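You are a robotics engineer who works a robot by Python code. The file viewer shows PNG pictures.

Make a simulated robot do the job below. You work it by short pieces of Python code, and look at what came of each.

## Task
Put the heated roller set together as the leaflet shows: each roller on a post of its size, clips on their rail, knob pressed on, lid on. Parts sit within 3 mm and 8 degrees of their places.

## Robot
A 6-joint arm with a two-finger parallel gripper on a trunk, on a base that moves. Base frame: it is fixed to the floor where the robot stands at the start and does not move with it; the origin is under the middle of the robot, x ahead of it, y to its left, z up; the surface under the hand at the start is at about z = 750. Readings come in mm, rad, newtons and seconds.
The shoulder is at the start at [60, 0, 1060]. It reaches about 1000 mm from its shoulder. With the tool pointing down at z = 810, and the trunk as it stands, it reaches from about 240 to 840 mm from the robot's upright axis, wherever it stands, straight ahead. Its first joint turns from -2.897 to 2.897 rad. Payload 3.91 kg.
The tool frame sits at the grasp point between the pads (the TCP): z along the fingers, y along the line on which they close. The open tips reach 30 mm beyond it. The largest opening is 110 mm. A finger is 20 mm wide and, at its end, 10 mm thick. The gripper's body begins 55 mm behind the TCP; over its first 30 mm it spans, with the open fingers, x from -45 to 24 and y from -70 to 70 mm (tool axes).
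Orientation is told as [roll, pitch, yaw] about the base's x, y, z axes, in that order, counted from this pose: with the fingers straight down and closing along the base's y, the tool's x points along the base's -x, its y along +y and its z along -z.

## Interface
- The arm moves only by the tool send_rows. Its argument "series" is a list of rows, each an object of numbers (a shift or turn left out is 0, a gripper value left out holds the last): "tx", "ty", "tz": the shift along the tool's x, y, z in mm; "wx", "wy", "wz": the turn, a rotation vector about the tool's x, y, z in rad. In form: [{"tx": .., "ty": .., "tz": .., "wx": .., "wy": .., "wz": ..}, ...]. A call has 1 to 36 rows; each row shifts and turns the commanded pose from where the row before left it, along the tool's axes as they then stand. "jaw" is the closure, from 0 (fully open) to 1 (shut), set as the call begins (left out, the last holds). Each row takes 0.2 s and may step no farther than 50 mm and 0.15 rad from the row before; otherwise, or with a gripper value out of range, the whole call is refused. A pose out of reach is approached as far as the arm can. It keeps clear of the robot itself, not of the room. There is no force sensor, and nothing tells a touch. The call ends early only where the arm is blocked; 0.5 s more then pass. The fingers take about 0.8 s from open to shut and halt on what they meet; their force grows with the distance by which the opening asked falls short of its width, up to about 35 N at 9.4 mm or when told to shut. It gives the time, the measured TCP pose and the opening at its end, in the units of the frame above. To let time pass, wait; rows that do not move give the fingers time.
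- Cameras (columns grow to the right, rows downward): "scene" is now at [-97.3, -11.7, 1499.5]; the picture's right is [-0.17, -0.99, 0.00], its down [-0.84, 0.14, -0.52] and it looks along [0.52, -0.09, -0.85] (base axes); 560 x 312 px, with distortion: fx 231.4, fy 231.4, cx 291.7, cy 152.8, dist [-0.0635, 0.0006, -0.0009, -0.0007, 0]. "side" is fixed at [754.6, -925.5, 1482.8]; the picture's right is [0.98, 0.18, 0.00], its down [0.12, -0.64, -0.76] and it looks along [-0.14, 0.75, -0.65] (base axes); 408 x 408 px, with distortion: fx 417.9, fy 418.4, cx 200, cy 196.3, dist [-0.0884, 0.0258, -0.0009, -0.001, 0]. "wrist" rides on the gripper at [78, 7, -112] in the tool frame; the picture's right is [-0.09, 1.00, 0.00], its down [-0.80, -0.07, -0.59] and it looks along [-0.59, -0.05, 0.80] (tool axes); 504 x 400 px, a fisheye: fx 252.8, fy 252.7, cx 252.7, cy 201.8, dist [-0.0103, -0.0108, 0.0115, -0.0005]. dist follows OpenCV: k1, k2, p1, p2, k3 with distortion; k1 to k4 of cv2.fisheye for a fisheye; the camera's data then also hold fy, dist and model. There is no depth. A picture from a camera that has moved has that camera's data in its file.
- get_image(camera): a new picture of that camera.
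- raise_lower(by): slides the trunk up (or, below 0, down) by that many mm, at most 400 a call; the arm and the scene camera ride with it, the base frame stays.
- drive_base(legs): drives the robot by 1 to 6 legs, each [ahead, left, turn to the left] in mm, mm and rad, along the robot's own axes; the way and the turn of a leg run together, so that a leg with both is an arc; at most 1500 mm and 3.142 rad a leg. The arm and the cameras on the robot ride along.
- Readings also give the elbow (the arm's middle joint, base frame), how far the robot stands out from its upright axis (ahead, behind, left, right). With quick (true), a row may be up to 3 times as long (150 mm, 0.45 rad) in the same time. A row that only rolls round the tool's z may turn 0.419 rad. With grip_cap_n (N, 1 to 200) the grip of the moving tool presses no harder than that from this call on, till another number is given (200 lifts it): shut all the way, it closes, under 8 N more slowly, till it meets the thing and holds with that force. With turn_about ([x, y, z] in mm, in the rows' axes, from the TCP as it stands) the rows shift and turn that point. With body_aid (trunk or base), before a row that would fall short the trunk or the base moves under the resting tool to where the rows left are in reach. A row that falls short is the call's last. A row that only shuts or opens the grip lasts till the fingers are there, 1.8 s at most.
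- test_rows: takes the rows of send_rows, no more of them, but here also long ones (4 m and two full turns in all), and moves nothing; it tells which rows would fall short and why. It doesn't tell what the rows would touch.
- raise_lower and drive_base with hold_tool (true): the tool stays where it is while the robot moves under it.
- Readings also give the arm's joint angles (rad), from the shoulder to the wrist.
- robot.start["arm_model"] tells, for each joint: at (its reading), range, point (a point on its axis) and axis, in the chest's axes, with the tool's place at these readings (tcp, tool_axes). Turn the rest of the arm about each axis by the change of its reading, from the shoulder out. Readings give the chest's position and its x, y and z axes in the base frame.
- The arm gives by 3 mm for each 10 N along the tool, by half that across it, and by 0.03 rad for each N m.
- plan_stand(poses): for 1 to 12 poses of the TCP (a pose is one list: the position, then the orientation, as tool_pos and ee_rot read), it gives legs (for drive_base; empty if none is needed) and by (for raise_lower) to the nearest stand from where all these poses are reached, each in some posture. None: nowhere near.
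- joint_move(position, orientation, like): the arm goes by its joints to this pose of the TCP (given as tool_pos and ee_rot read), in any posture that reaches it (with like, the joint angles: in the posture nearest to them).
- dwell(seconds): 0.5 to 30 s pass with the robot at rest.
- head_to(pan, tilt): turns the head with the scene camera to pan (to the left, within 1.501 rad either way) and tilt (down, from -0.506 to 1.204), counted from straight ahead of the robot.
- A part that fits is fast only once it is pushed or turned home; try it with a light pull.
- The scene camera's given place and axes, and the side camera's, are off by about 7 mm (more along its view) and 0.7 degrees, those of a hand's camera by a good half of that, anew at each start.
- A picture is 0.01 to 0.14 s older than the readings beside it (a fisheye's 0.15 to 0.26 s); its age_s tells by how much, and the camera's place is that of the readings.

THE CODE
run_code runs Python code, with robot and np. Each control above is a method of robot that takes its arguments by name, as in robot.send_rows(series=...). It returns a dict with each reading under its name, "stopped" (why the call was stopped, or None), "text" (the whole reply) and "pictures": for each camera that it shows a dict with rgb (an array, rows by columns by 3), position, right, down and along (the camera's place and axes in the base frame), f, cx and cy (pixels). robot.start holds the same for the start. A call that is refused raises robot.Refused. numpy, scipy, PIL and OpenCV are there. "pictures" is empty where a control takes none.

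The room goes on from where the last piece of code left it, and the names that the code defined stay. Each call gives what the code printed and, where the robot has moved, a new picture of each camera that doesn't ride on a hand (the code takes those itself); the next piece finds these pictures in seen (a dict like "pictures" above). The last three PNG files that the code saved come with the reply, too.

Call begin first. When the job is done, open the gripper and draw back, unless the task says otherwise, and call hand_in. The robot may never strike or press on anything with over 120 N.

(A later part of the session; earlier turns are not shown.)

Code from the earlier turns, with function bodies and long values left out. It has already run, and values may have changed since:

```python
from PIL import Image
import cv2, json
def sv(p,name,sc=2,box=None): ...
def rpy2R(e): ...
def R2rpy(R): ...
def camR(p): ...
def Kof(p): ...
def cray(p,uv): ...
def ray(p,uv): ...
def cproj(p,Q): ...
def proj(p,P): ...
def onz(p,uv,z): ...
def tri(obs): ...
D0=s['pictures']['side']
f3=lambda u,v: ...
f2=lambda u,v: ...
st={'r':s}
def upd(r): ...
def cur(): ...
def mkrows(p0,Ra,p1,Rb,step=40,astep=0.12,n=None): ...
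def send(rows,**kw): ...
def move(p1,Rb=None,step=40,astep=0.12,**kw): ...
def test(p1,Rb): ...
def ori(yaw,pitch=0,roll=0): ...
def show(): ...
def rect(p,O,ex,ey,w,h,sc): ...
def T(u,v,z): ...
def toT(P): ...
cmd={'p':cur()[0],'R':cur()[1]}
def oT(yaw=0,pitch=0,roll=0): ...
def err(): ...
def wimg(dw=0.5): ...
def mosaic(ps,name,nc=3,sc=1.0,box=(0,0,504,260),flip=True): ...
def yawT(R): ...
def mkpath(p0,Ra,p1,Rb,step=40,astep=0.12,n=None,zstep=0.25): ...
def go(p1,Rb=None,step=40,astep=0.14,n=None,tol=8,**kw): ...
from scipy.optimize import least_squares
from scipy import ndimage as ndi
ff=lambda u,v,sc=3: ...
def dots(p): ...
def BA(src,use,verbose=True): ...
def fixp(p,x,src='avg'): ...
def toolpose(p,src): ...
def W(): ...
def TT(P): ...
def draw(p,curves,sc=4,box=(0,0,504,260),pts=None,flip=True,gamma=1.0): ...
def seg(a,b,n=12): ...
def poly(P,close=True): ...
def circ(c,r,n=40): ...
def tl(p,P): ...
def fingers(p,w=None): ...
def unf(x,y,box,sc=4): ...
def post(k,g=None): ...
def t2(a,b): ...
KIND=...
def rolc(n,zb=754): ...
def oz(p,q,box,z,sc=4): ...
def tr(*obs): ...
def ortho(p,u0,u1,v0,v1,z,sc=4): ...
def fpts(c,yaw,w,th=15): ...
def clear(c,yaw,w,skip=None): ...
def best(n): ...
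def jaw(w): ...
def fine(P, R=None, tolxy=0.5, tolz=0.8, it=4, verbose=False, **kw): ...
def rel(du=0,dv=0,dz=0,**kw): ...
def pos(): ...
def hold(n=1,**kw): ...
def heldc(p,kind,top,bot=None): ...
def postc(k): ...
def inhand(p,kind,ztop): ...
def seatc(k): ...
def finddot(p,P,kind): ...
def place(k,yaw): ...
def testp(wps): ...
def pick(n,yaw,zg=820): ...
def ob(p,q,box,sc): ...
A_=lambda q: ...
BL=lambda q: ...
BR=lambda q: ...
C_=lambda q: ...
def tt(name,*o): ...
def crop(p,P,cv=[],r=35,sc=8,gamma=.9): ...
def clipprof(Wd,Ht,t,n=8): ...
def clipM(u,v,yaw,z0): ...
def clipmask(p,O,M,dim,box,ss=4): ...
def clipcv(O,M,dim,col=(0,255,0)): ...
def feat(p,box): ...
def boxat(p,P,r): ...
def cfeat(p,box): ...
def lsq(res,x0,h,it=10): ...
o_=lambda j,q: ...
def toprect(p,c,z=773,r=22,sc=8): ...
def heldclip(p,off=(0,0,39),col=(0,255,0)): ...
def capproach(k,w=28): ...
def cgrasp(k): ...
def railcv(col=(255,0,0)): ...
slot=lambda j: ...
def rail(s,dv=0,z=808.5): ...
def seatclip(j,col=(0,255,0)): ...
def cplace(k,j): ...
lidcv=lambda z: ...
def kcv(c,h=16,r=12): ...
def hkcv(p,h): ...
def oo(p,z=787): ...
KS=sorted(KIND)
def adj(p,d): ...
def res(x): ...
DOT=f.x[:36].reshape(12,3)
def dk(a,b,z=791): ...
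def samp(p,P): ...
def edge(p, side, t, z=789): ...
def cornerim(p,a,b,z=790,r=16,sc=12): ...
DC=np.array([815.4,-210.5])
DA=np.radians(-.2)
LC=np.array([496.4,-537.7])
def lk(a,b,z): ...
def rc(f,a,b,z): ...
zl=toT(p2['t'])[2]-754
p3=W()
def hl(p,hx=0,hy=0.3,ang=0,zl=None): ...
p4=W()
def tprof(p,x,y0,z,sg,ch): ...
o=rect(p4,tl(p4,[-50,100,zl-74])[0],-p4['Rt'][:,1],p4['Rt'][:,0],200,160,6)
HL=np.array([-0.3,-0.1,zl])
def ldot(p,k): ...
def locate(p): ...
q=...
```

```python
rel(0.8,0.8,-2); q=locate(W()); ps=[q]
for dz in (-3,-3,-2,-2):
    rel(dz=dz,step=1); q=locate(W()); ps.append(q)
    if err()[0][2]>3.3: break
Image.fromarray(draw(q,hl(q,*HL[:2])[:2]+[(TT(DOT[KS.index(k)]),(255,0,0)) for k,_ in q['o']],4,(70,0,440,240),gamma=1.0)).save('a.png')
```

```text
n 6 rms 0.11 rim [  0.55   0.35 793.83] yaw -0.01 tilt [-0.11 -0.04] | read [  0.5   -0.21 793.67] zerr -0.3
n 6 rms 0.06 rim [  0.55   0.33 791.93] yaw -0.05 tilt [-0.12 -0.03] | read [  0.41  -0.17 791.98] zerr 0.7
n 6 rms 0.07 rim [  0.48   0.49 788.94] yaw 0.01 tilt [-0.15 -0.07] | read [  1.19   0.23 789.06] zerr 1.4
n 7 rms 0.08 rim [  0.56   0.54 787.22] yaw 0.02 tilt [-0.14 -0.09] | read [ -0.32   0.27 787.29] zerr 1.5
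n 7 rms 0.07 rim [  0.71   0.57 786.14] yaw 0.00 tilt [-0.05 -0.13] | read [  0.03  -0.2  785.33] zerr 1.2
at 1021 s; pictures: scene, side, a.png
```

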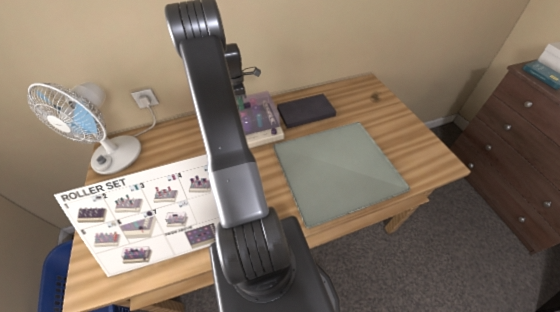

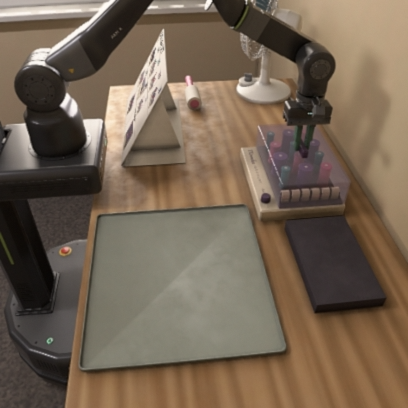

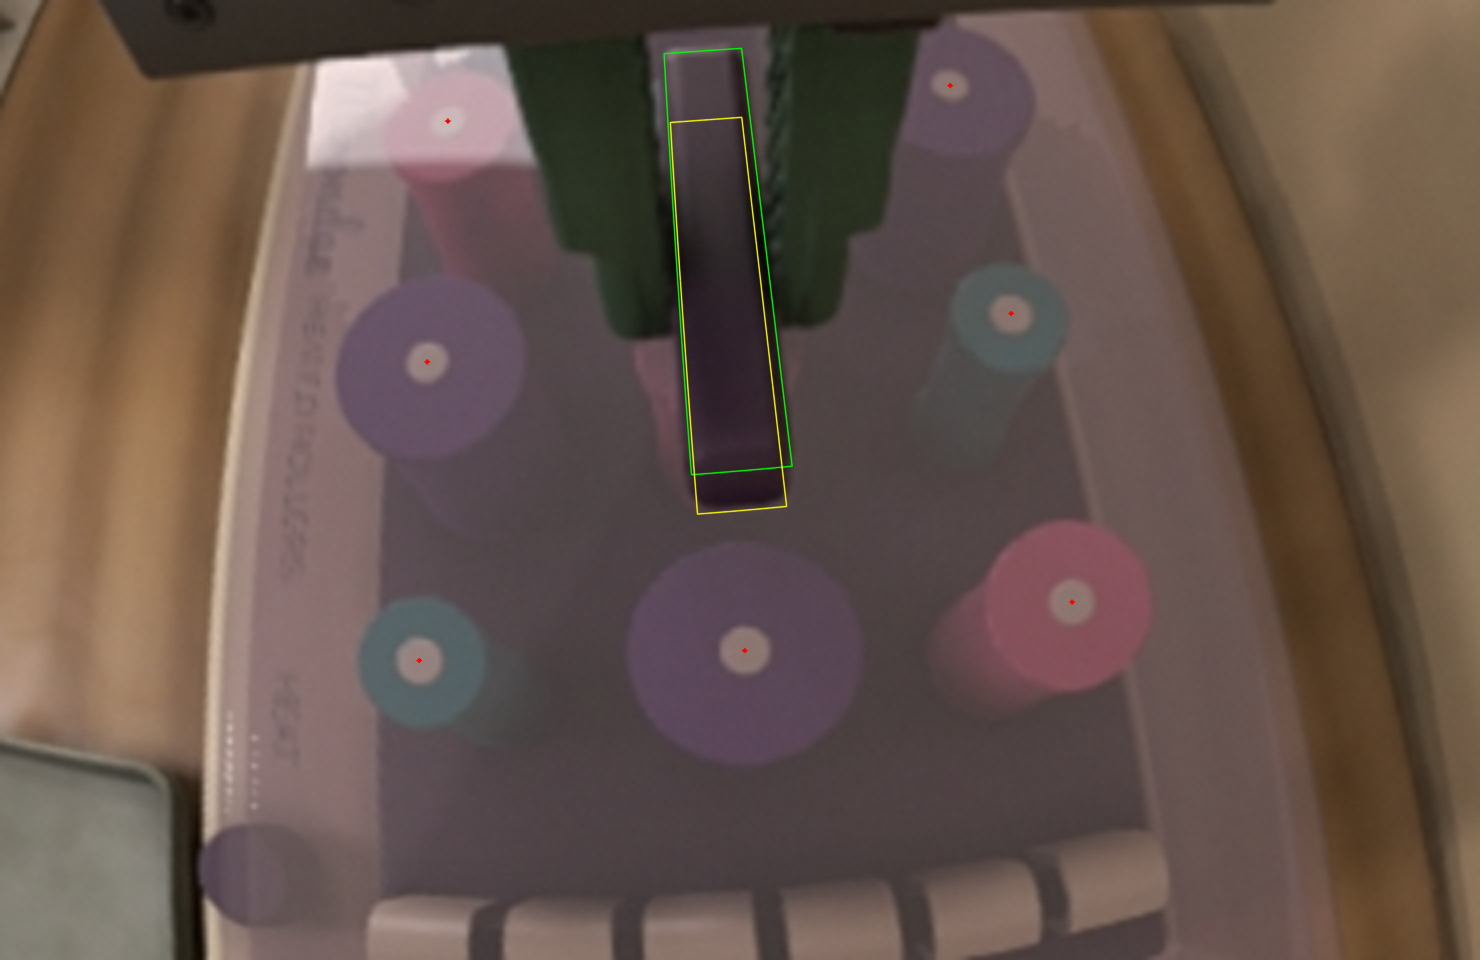

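```python
for dz in (-2,-2,-2,-2):
    rel(dz=dz,step=1,tol=14); q=locate(W())
    if err()[0][2]>8: break
Image.fromarray(draw(q,hl(q,*HL[:2])[:2],4,(70,0,440,240),gamma=1.0)).save('a.png')
```

```text
n 7 rms 0.06 rim [  0.68   0.57 786.14] yaw 0.03 tilt [-0.04 -0.12] | read [  0.02  -0.2  785.34] zerr 3.2
n 7 rms 0.06 rim [  0.7    0.57 786.12] yaw 0.02 tilt [-0.03 -0.12] | read [  0.01  -0.25 785.31] zerr 5.2
n 7 rms 0.06 rim [  0.79   0.57 786.11] yaw 0.02 tilt [ 0.04 -0.12] | read [  0.17  -0.28 785.31] zerr 7.2
n 7 rms 0.07 rim [  0.82   0.57 786.13] yaw 0.01 tilt [ 0.04 -0.11] | read [  0.19  -0.28 785.31] zerr 9.2
at 1025 s; pictures: scene, side, a.png
```

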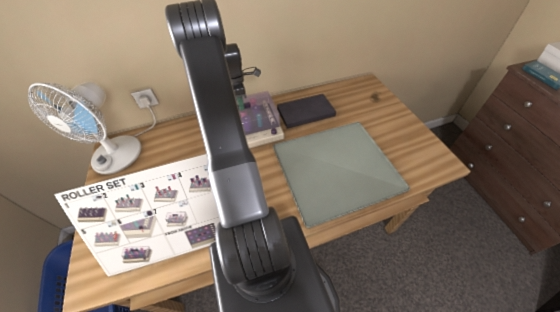

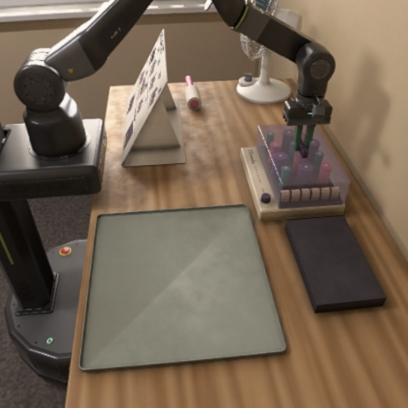

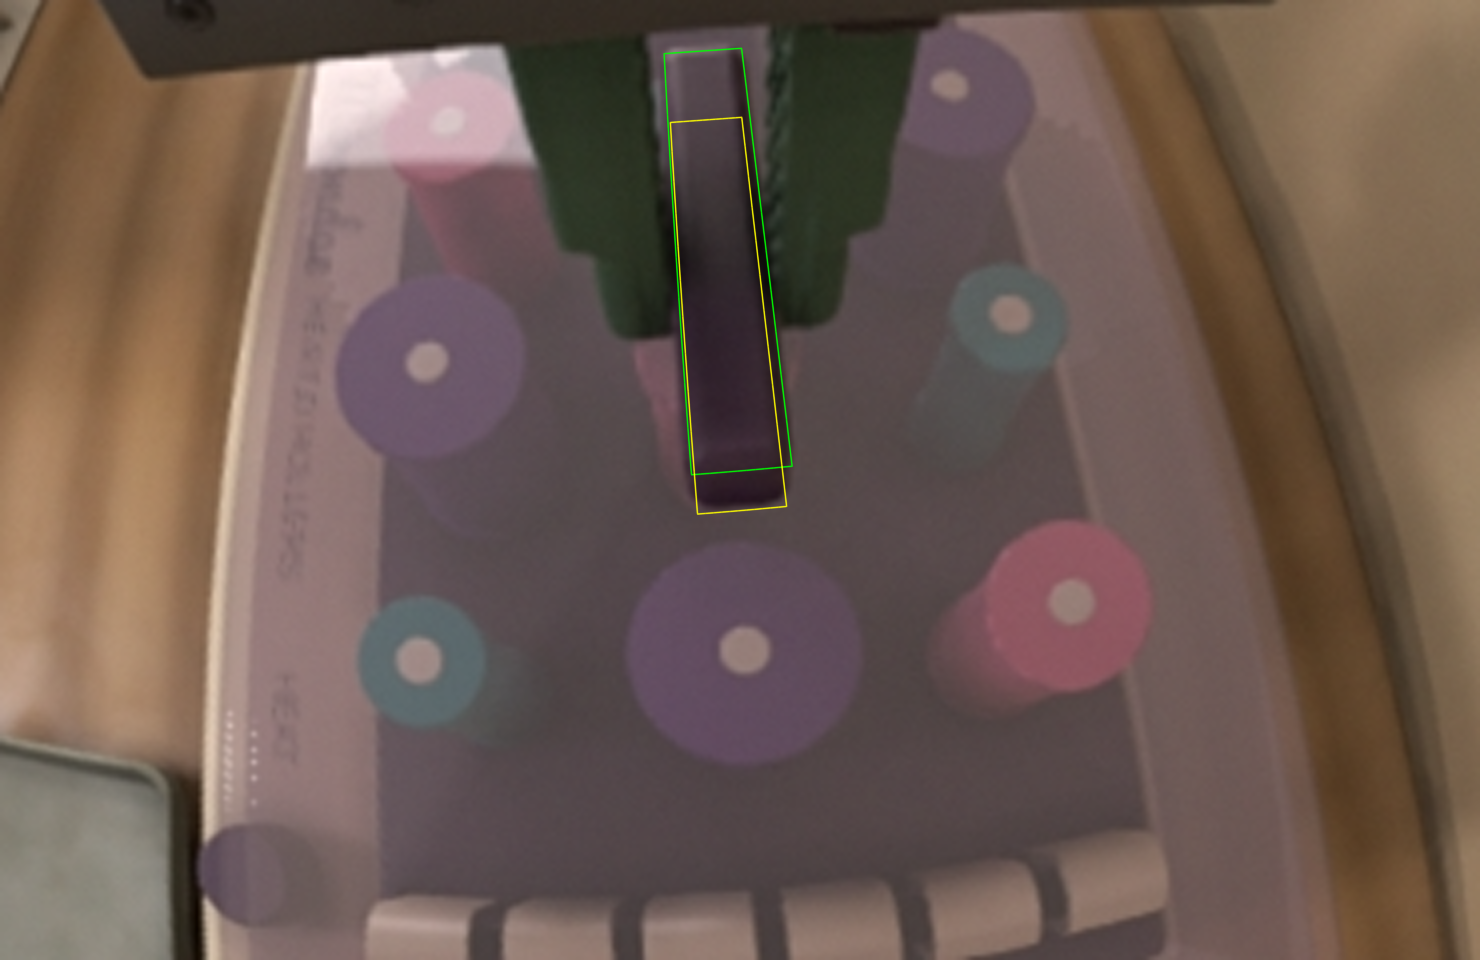

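```python
rel(dz=8,step=2,tol=14); hold(1,jaw=jaw(36)); hold(4); rel(dz=50,step=8); rel(dz=30); hold(1,jaw=0.0)
FV=[]
for (u,v,z,yw,pi) in [(815,-400,930,90,0),(690,-210,930,0,0),(815,-40,950,-90,0)]:
    go(np.r_[cmd['p'][:2],970]); go(T(u,v,970),oT(yw,pi)); go(T(u,v,z),step=20); FV.append(W()); print(st['r']['joint angles'])
go(np.r_[cmd['p'][:2],975])
fcv=[(rc(dk,87,142,860),(255,0,0)),(rc(dk,87,142,786),(0,255,255)),rc(dk,7,39,882)]
for n_,p in zip('abc',FV): Image.fromarray(draw(p,fcv,4,(70,60,440,250),gamma=.8)).save(n_+'.png')
```

```text
[0.311, 1.101, 0.0, 0.794, -0.002, 1.246, -1.873]
[0.035, 0.775, 0.0, 1.482, 0.002, 0.881, -0.033]
[-0.237, 0.969, 0.0, 1.007, 0.003, 1.166, 1.813]
at 1045 s; pictures: scene, side, a.png, b.png, c.png
```

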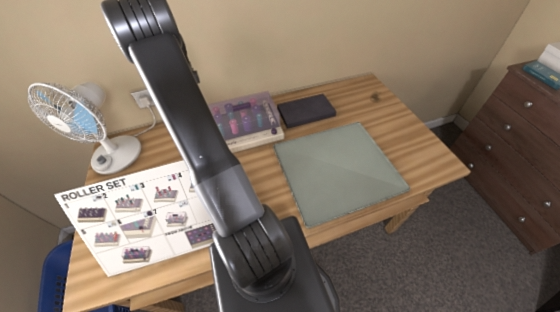

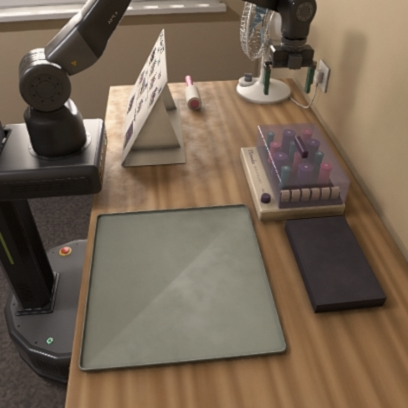

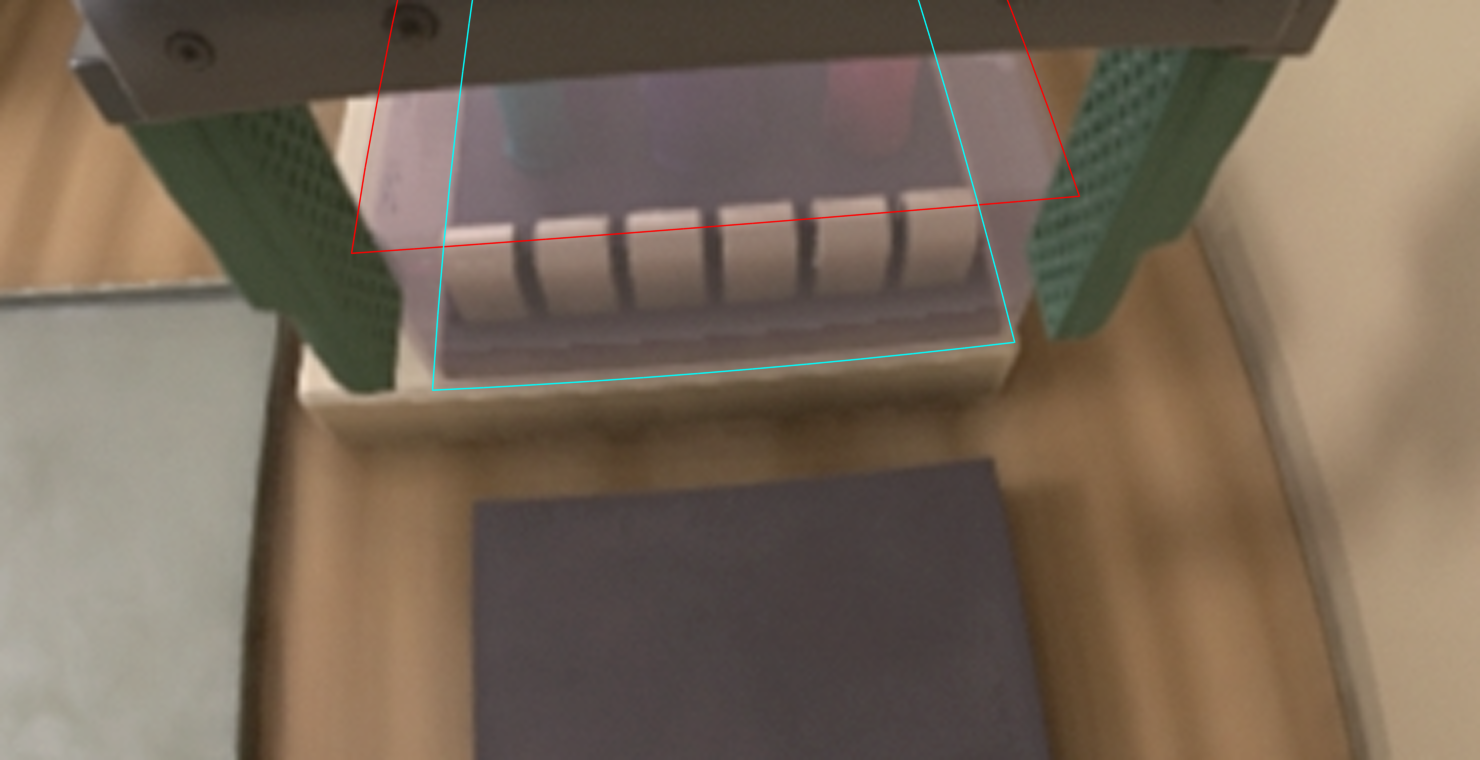

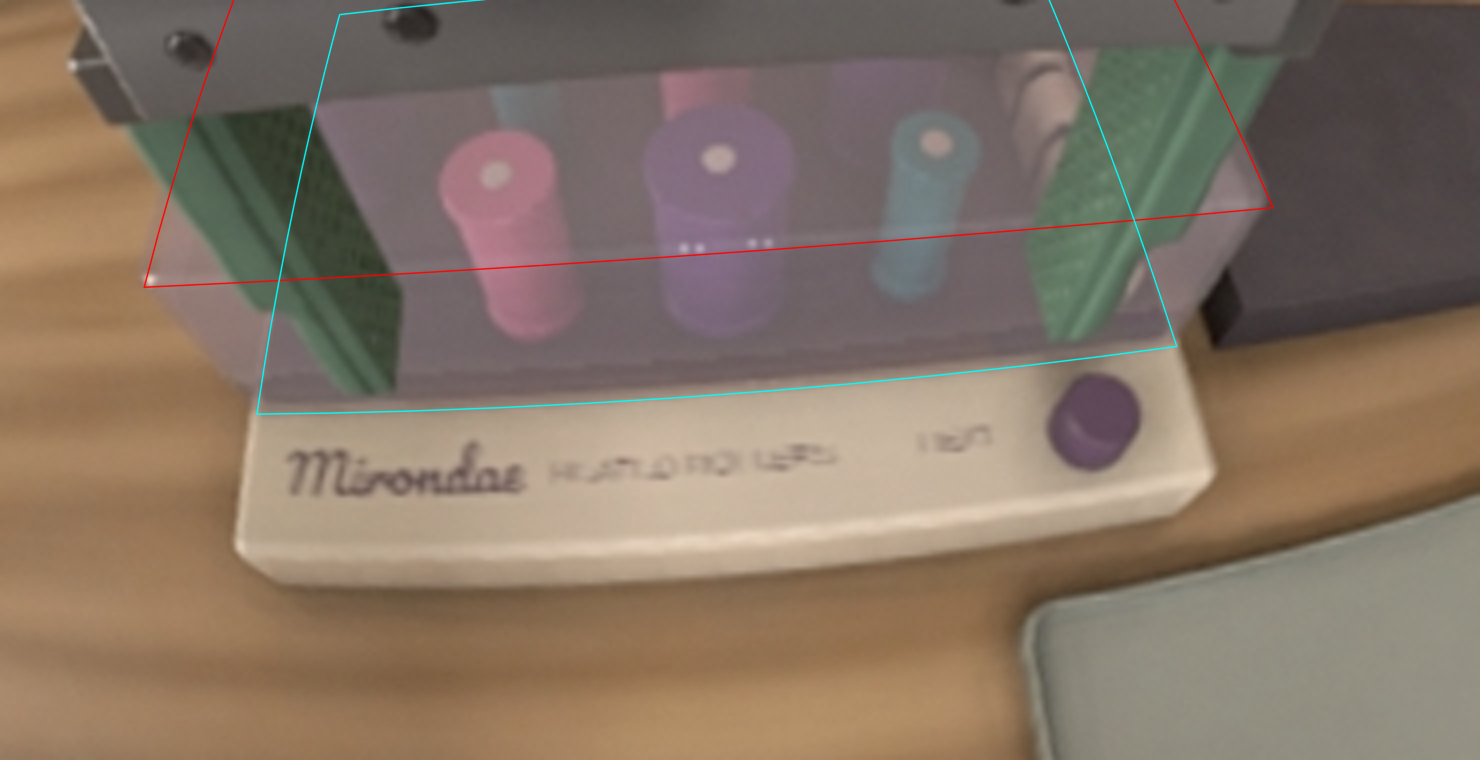

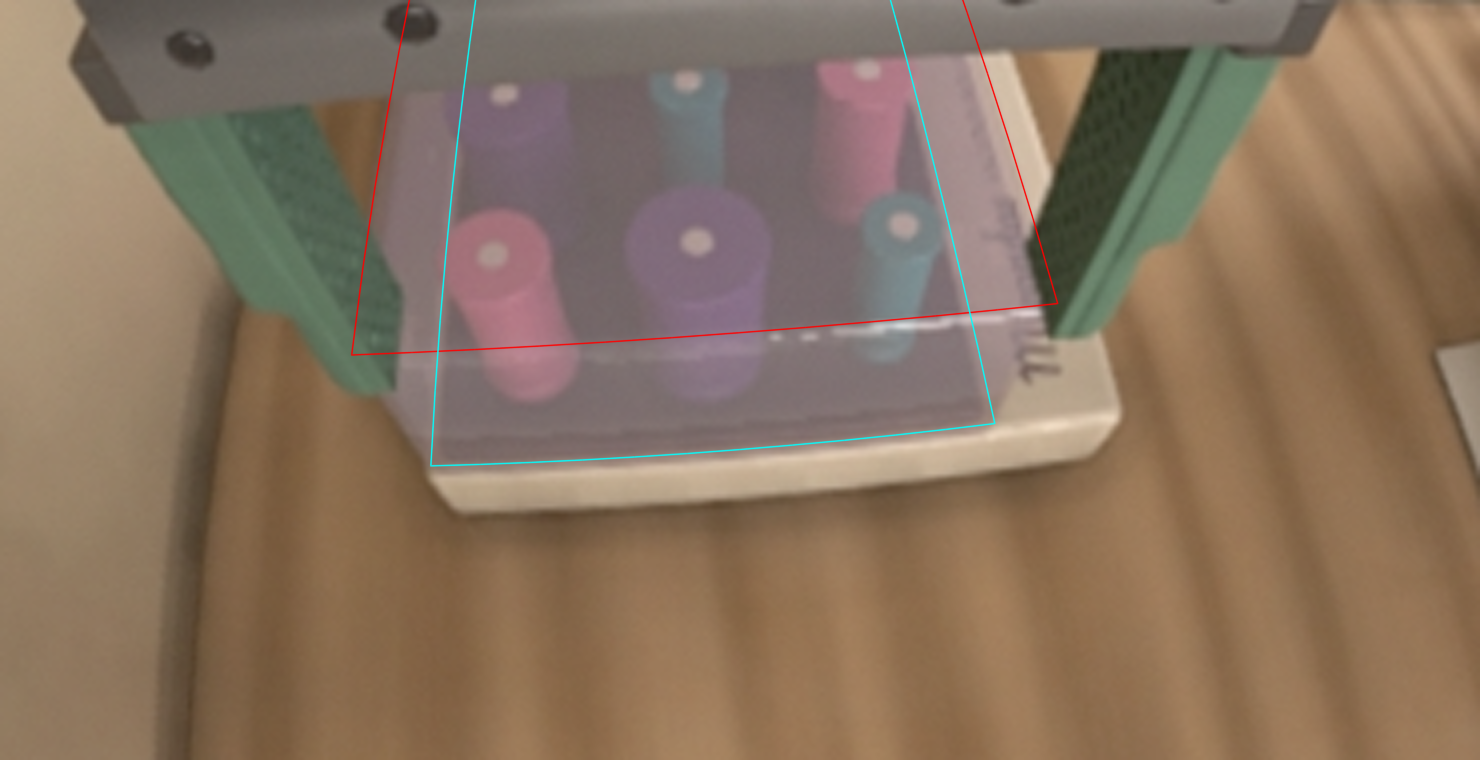

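```python
FW=[]
for (u,v,z,yw) in [(815,-293,935,-90),(815,-127,935,90),(815,-155,925,-90),(815,-265,925,90)]:
    go(np.r_[cmd['p'][:2],950]); go(T(u,v,950),oT(yw)); go(T(u,v,z),step=20); FW.append(W())
def locate2(p):
    o=[]
    for k in KS:
        P=DOT[KS.index(k)]; q=proj(p,TT(P))[0]
        if k in ((1,1),(1,2)) or not (15<q[1]<215 and 150<q[0]<345): continue
        d=finddot(p,P,KIND[k])
        if d is not None and np.linalg.norm(d-q)<5: o.append((k,d))
    def res(d): 
        q=adj(p,d); return np.r_[np.ravel([proj(q,TT(DOT[KS.index(k)]))[0]-u for k,u in o])/.25,d[:3]/.6,d[3:]/.002]
    f=least_squares(res,np.zeros(6),loss='soft_l1',x_scale=[1,1,1,.005,.005,.005]); print(len(o),np.std(f.fun[:-6])*.25,toT(f.x[:3]),np.degrees(f.x[3:])); return adj(p,f.x)
FWa=[locate2(p) for p in FW]; FVc=locate2(FV[2])
ex=TT(dk(0,-1)-dk(0,0))[0]; ey=TT(dk(-1,0)-dk(0,0))[0]; ims=[]
for p in FWa[:2]:
    im=rect(p,TT(dk(15,55,879))[0],ex,ey,110,30,12); im[::6,15*12]=im[::6,95*12]=(0,255,0); im[7*12,::6]=im[23*12,::6]=(0,255,0); ims.append(im)
Image.fromarray(np.vstack(ims)).save('a.png')
Image.fromarray(np.vstack([np.hstack([cornerim(FWa[2],a,142,860),cornerim(FWa[3],a,-142,860)]) for a in (87,-87)])).save('b.png')
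Image.fromarray(draw(FVc,fcv[:2],6,(140,100,380,200),gamma=.9)).save('c.png')
```

```text
5 0.06290766868529041 [-0.39 -0.28  0.16] [-0.01  0.02  0.03]
7 0.106635109354551 [0.23 0.53 0.64] [ 0.   -0.03  0.08]
7 0.07765325581220624 [-0.67 -0.88  0.14] [-0.01  0.01  0.08]
5 0.08666475266471897 [-0.32  0.39 -0.33] [ 0.01 -0.   -0.01]
3 0.04080826534225202 [-0.15 -1.27  0.57] [-0.06 -0.01  0.02]
at 1070 s; pictures: scene, side, a.png, b.png, c.png
```

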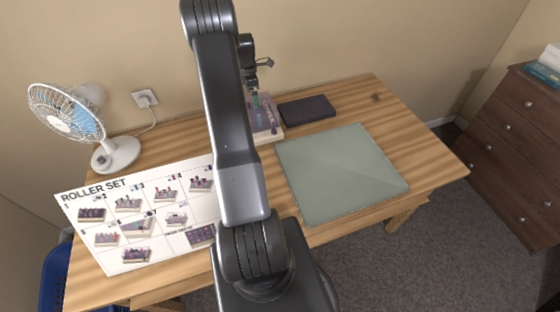

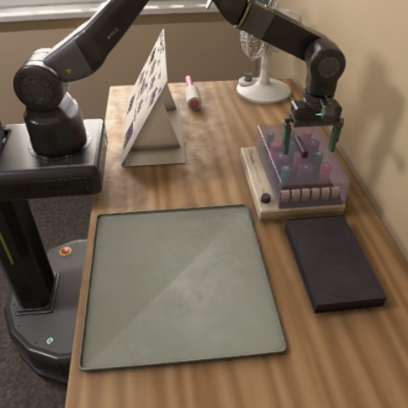

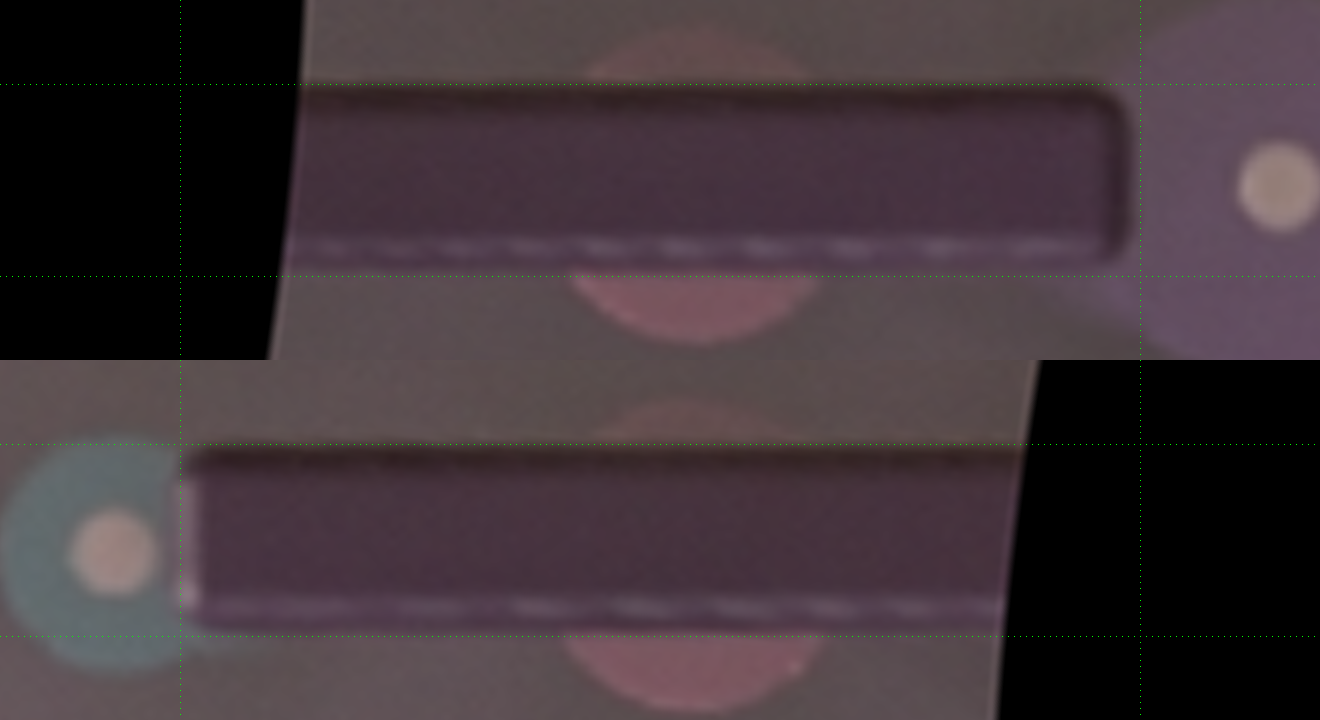

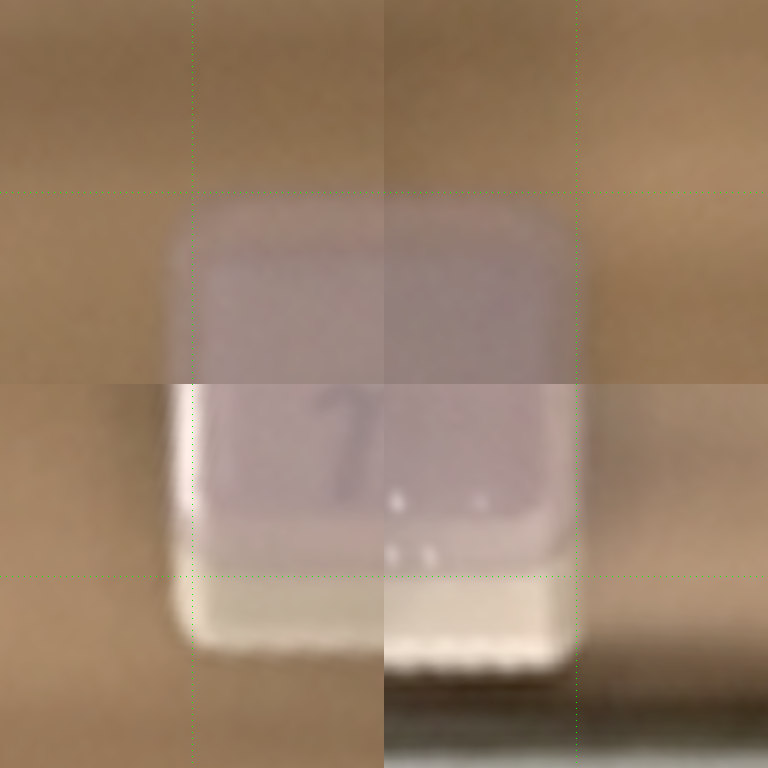

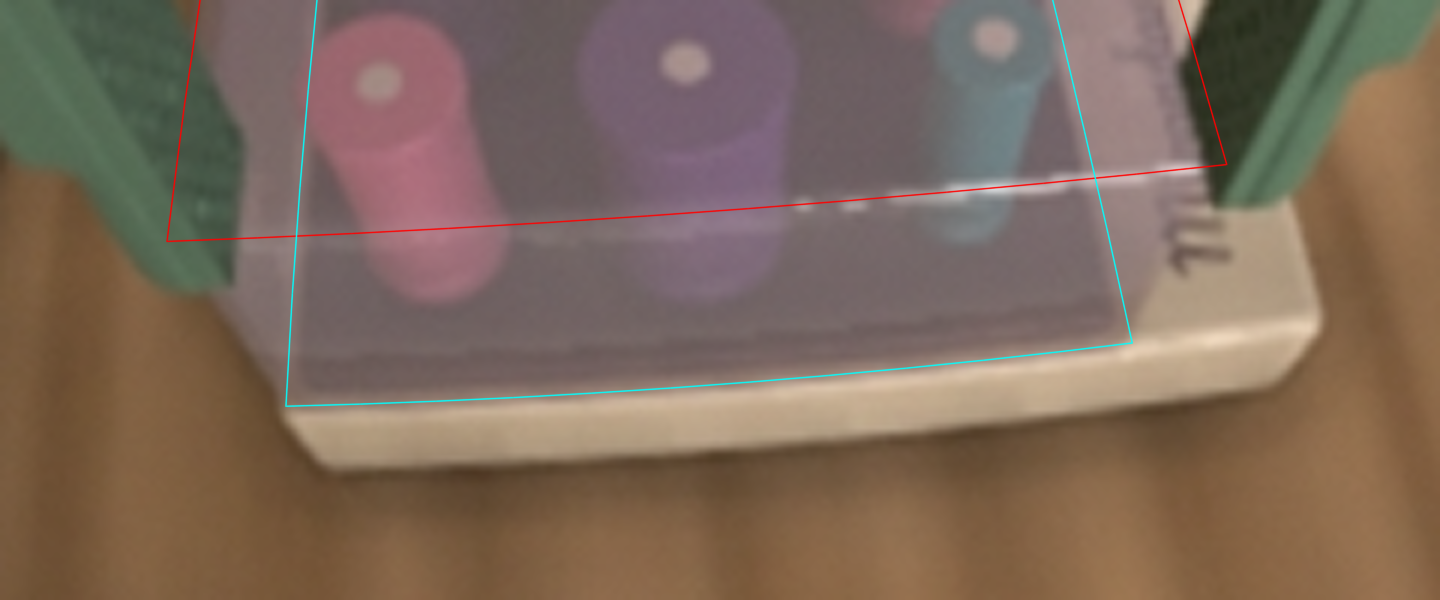

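```python
go(np.r_[cmd['p'][:2],1000],step=20); go(T(480,-480,1030),oT(0),jaw=0.0); upd(robot.dwell(seconds=2)); show()
d=robot.get_image(camera='side')['pictures']['side']
Image.fromarray(np.hstack([cv2.resize(x['rgb'],None,fx=2,fy=2,interpolation=cv2.INTER_CUBIC) for x in (D0,d)])).save('a.png')
```

```text
t 1076.2 pos [595.6, -324.6, 1030.6] rpy [ 0.   -0.06 16.67] open 109.7 q [0.723, 0.515, 0.0, 1.573, 0.0, 1.052, -0.719]
at 1076 s; pictures: scene, side, a.png
```

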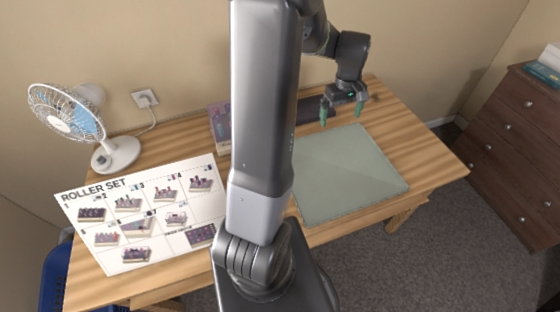

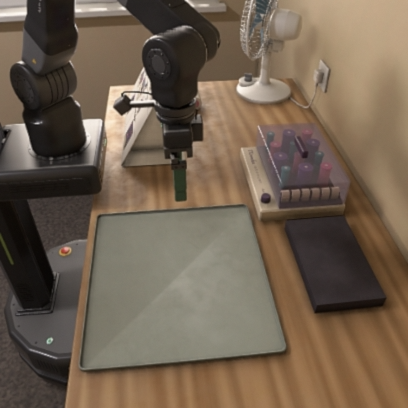

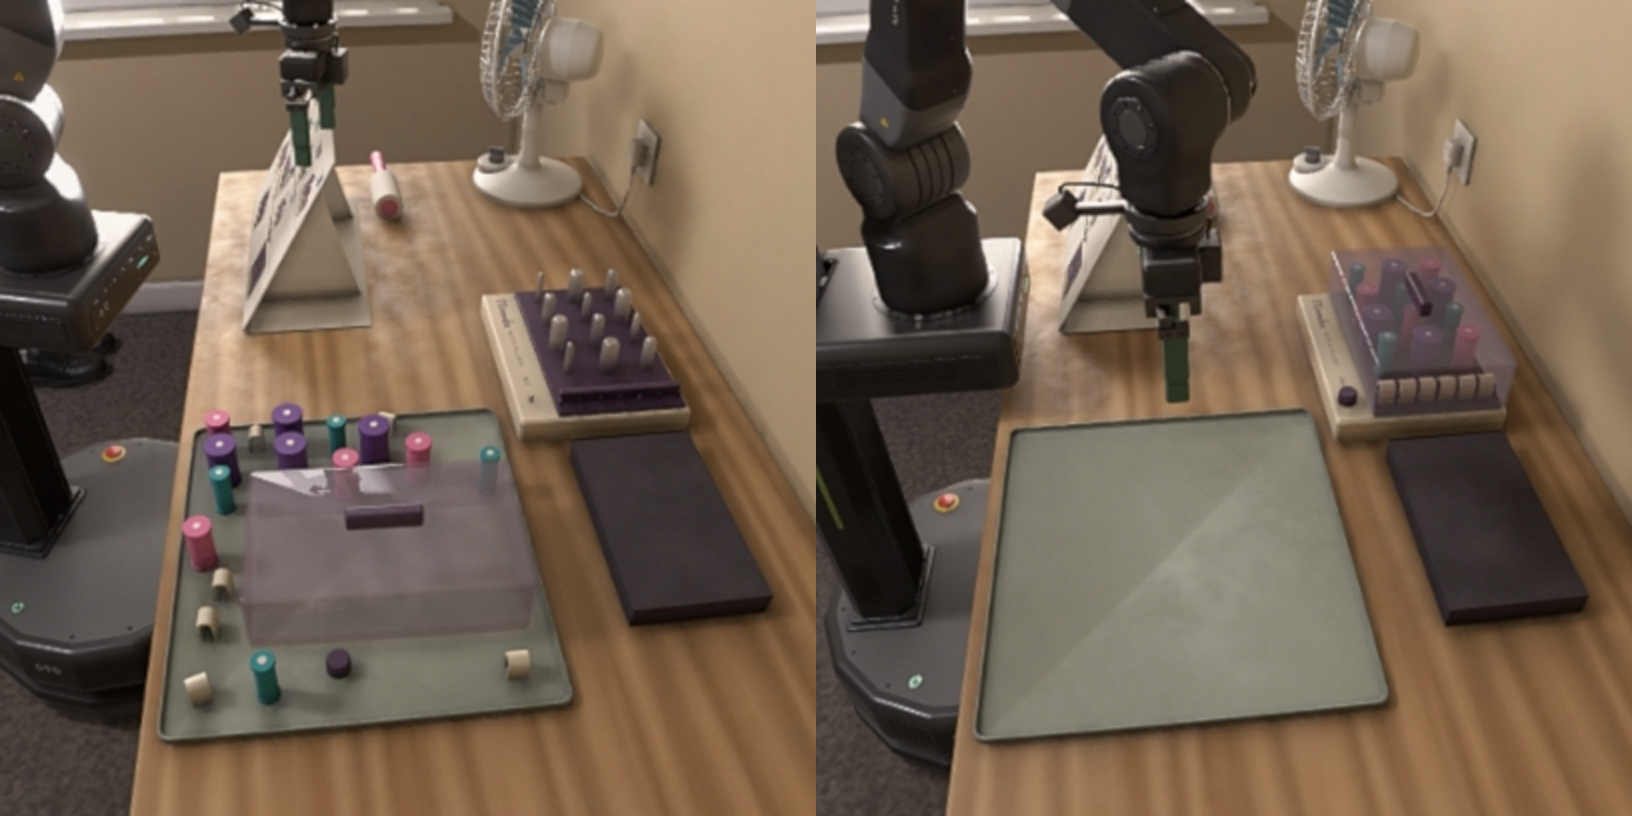

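Request:
hand_in()

```text
Handed in.
```

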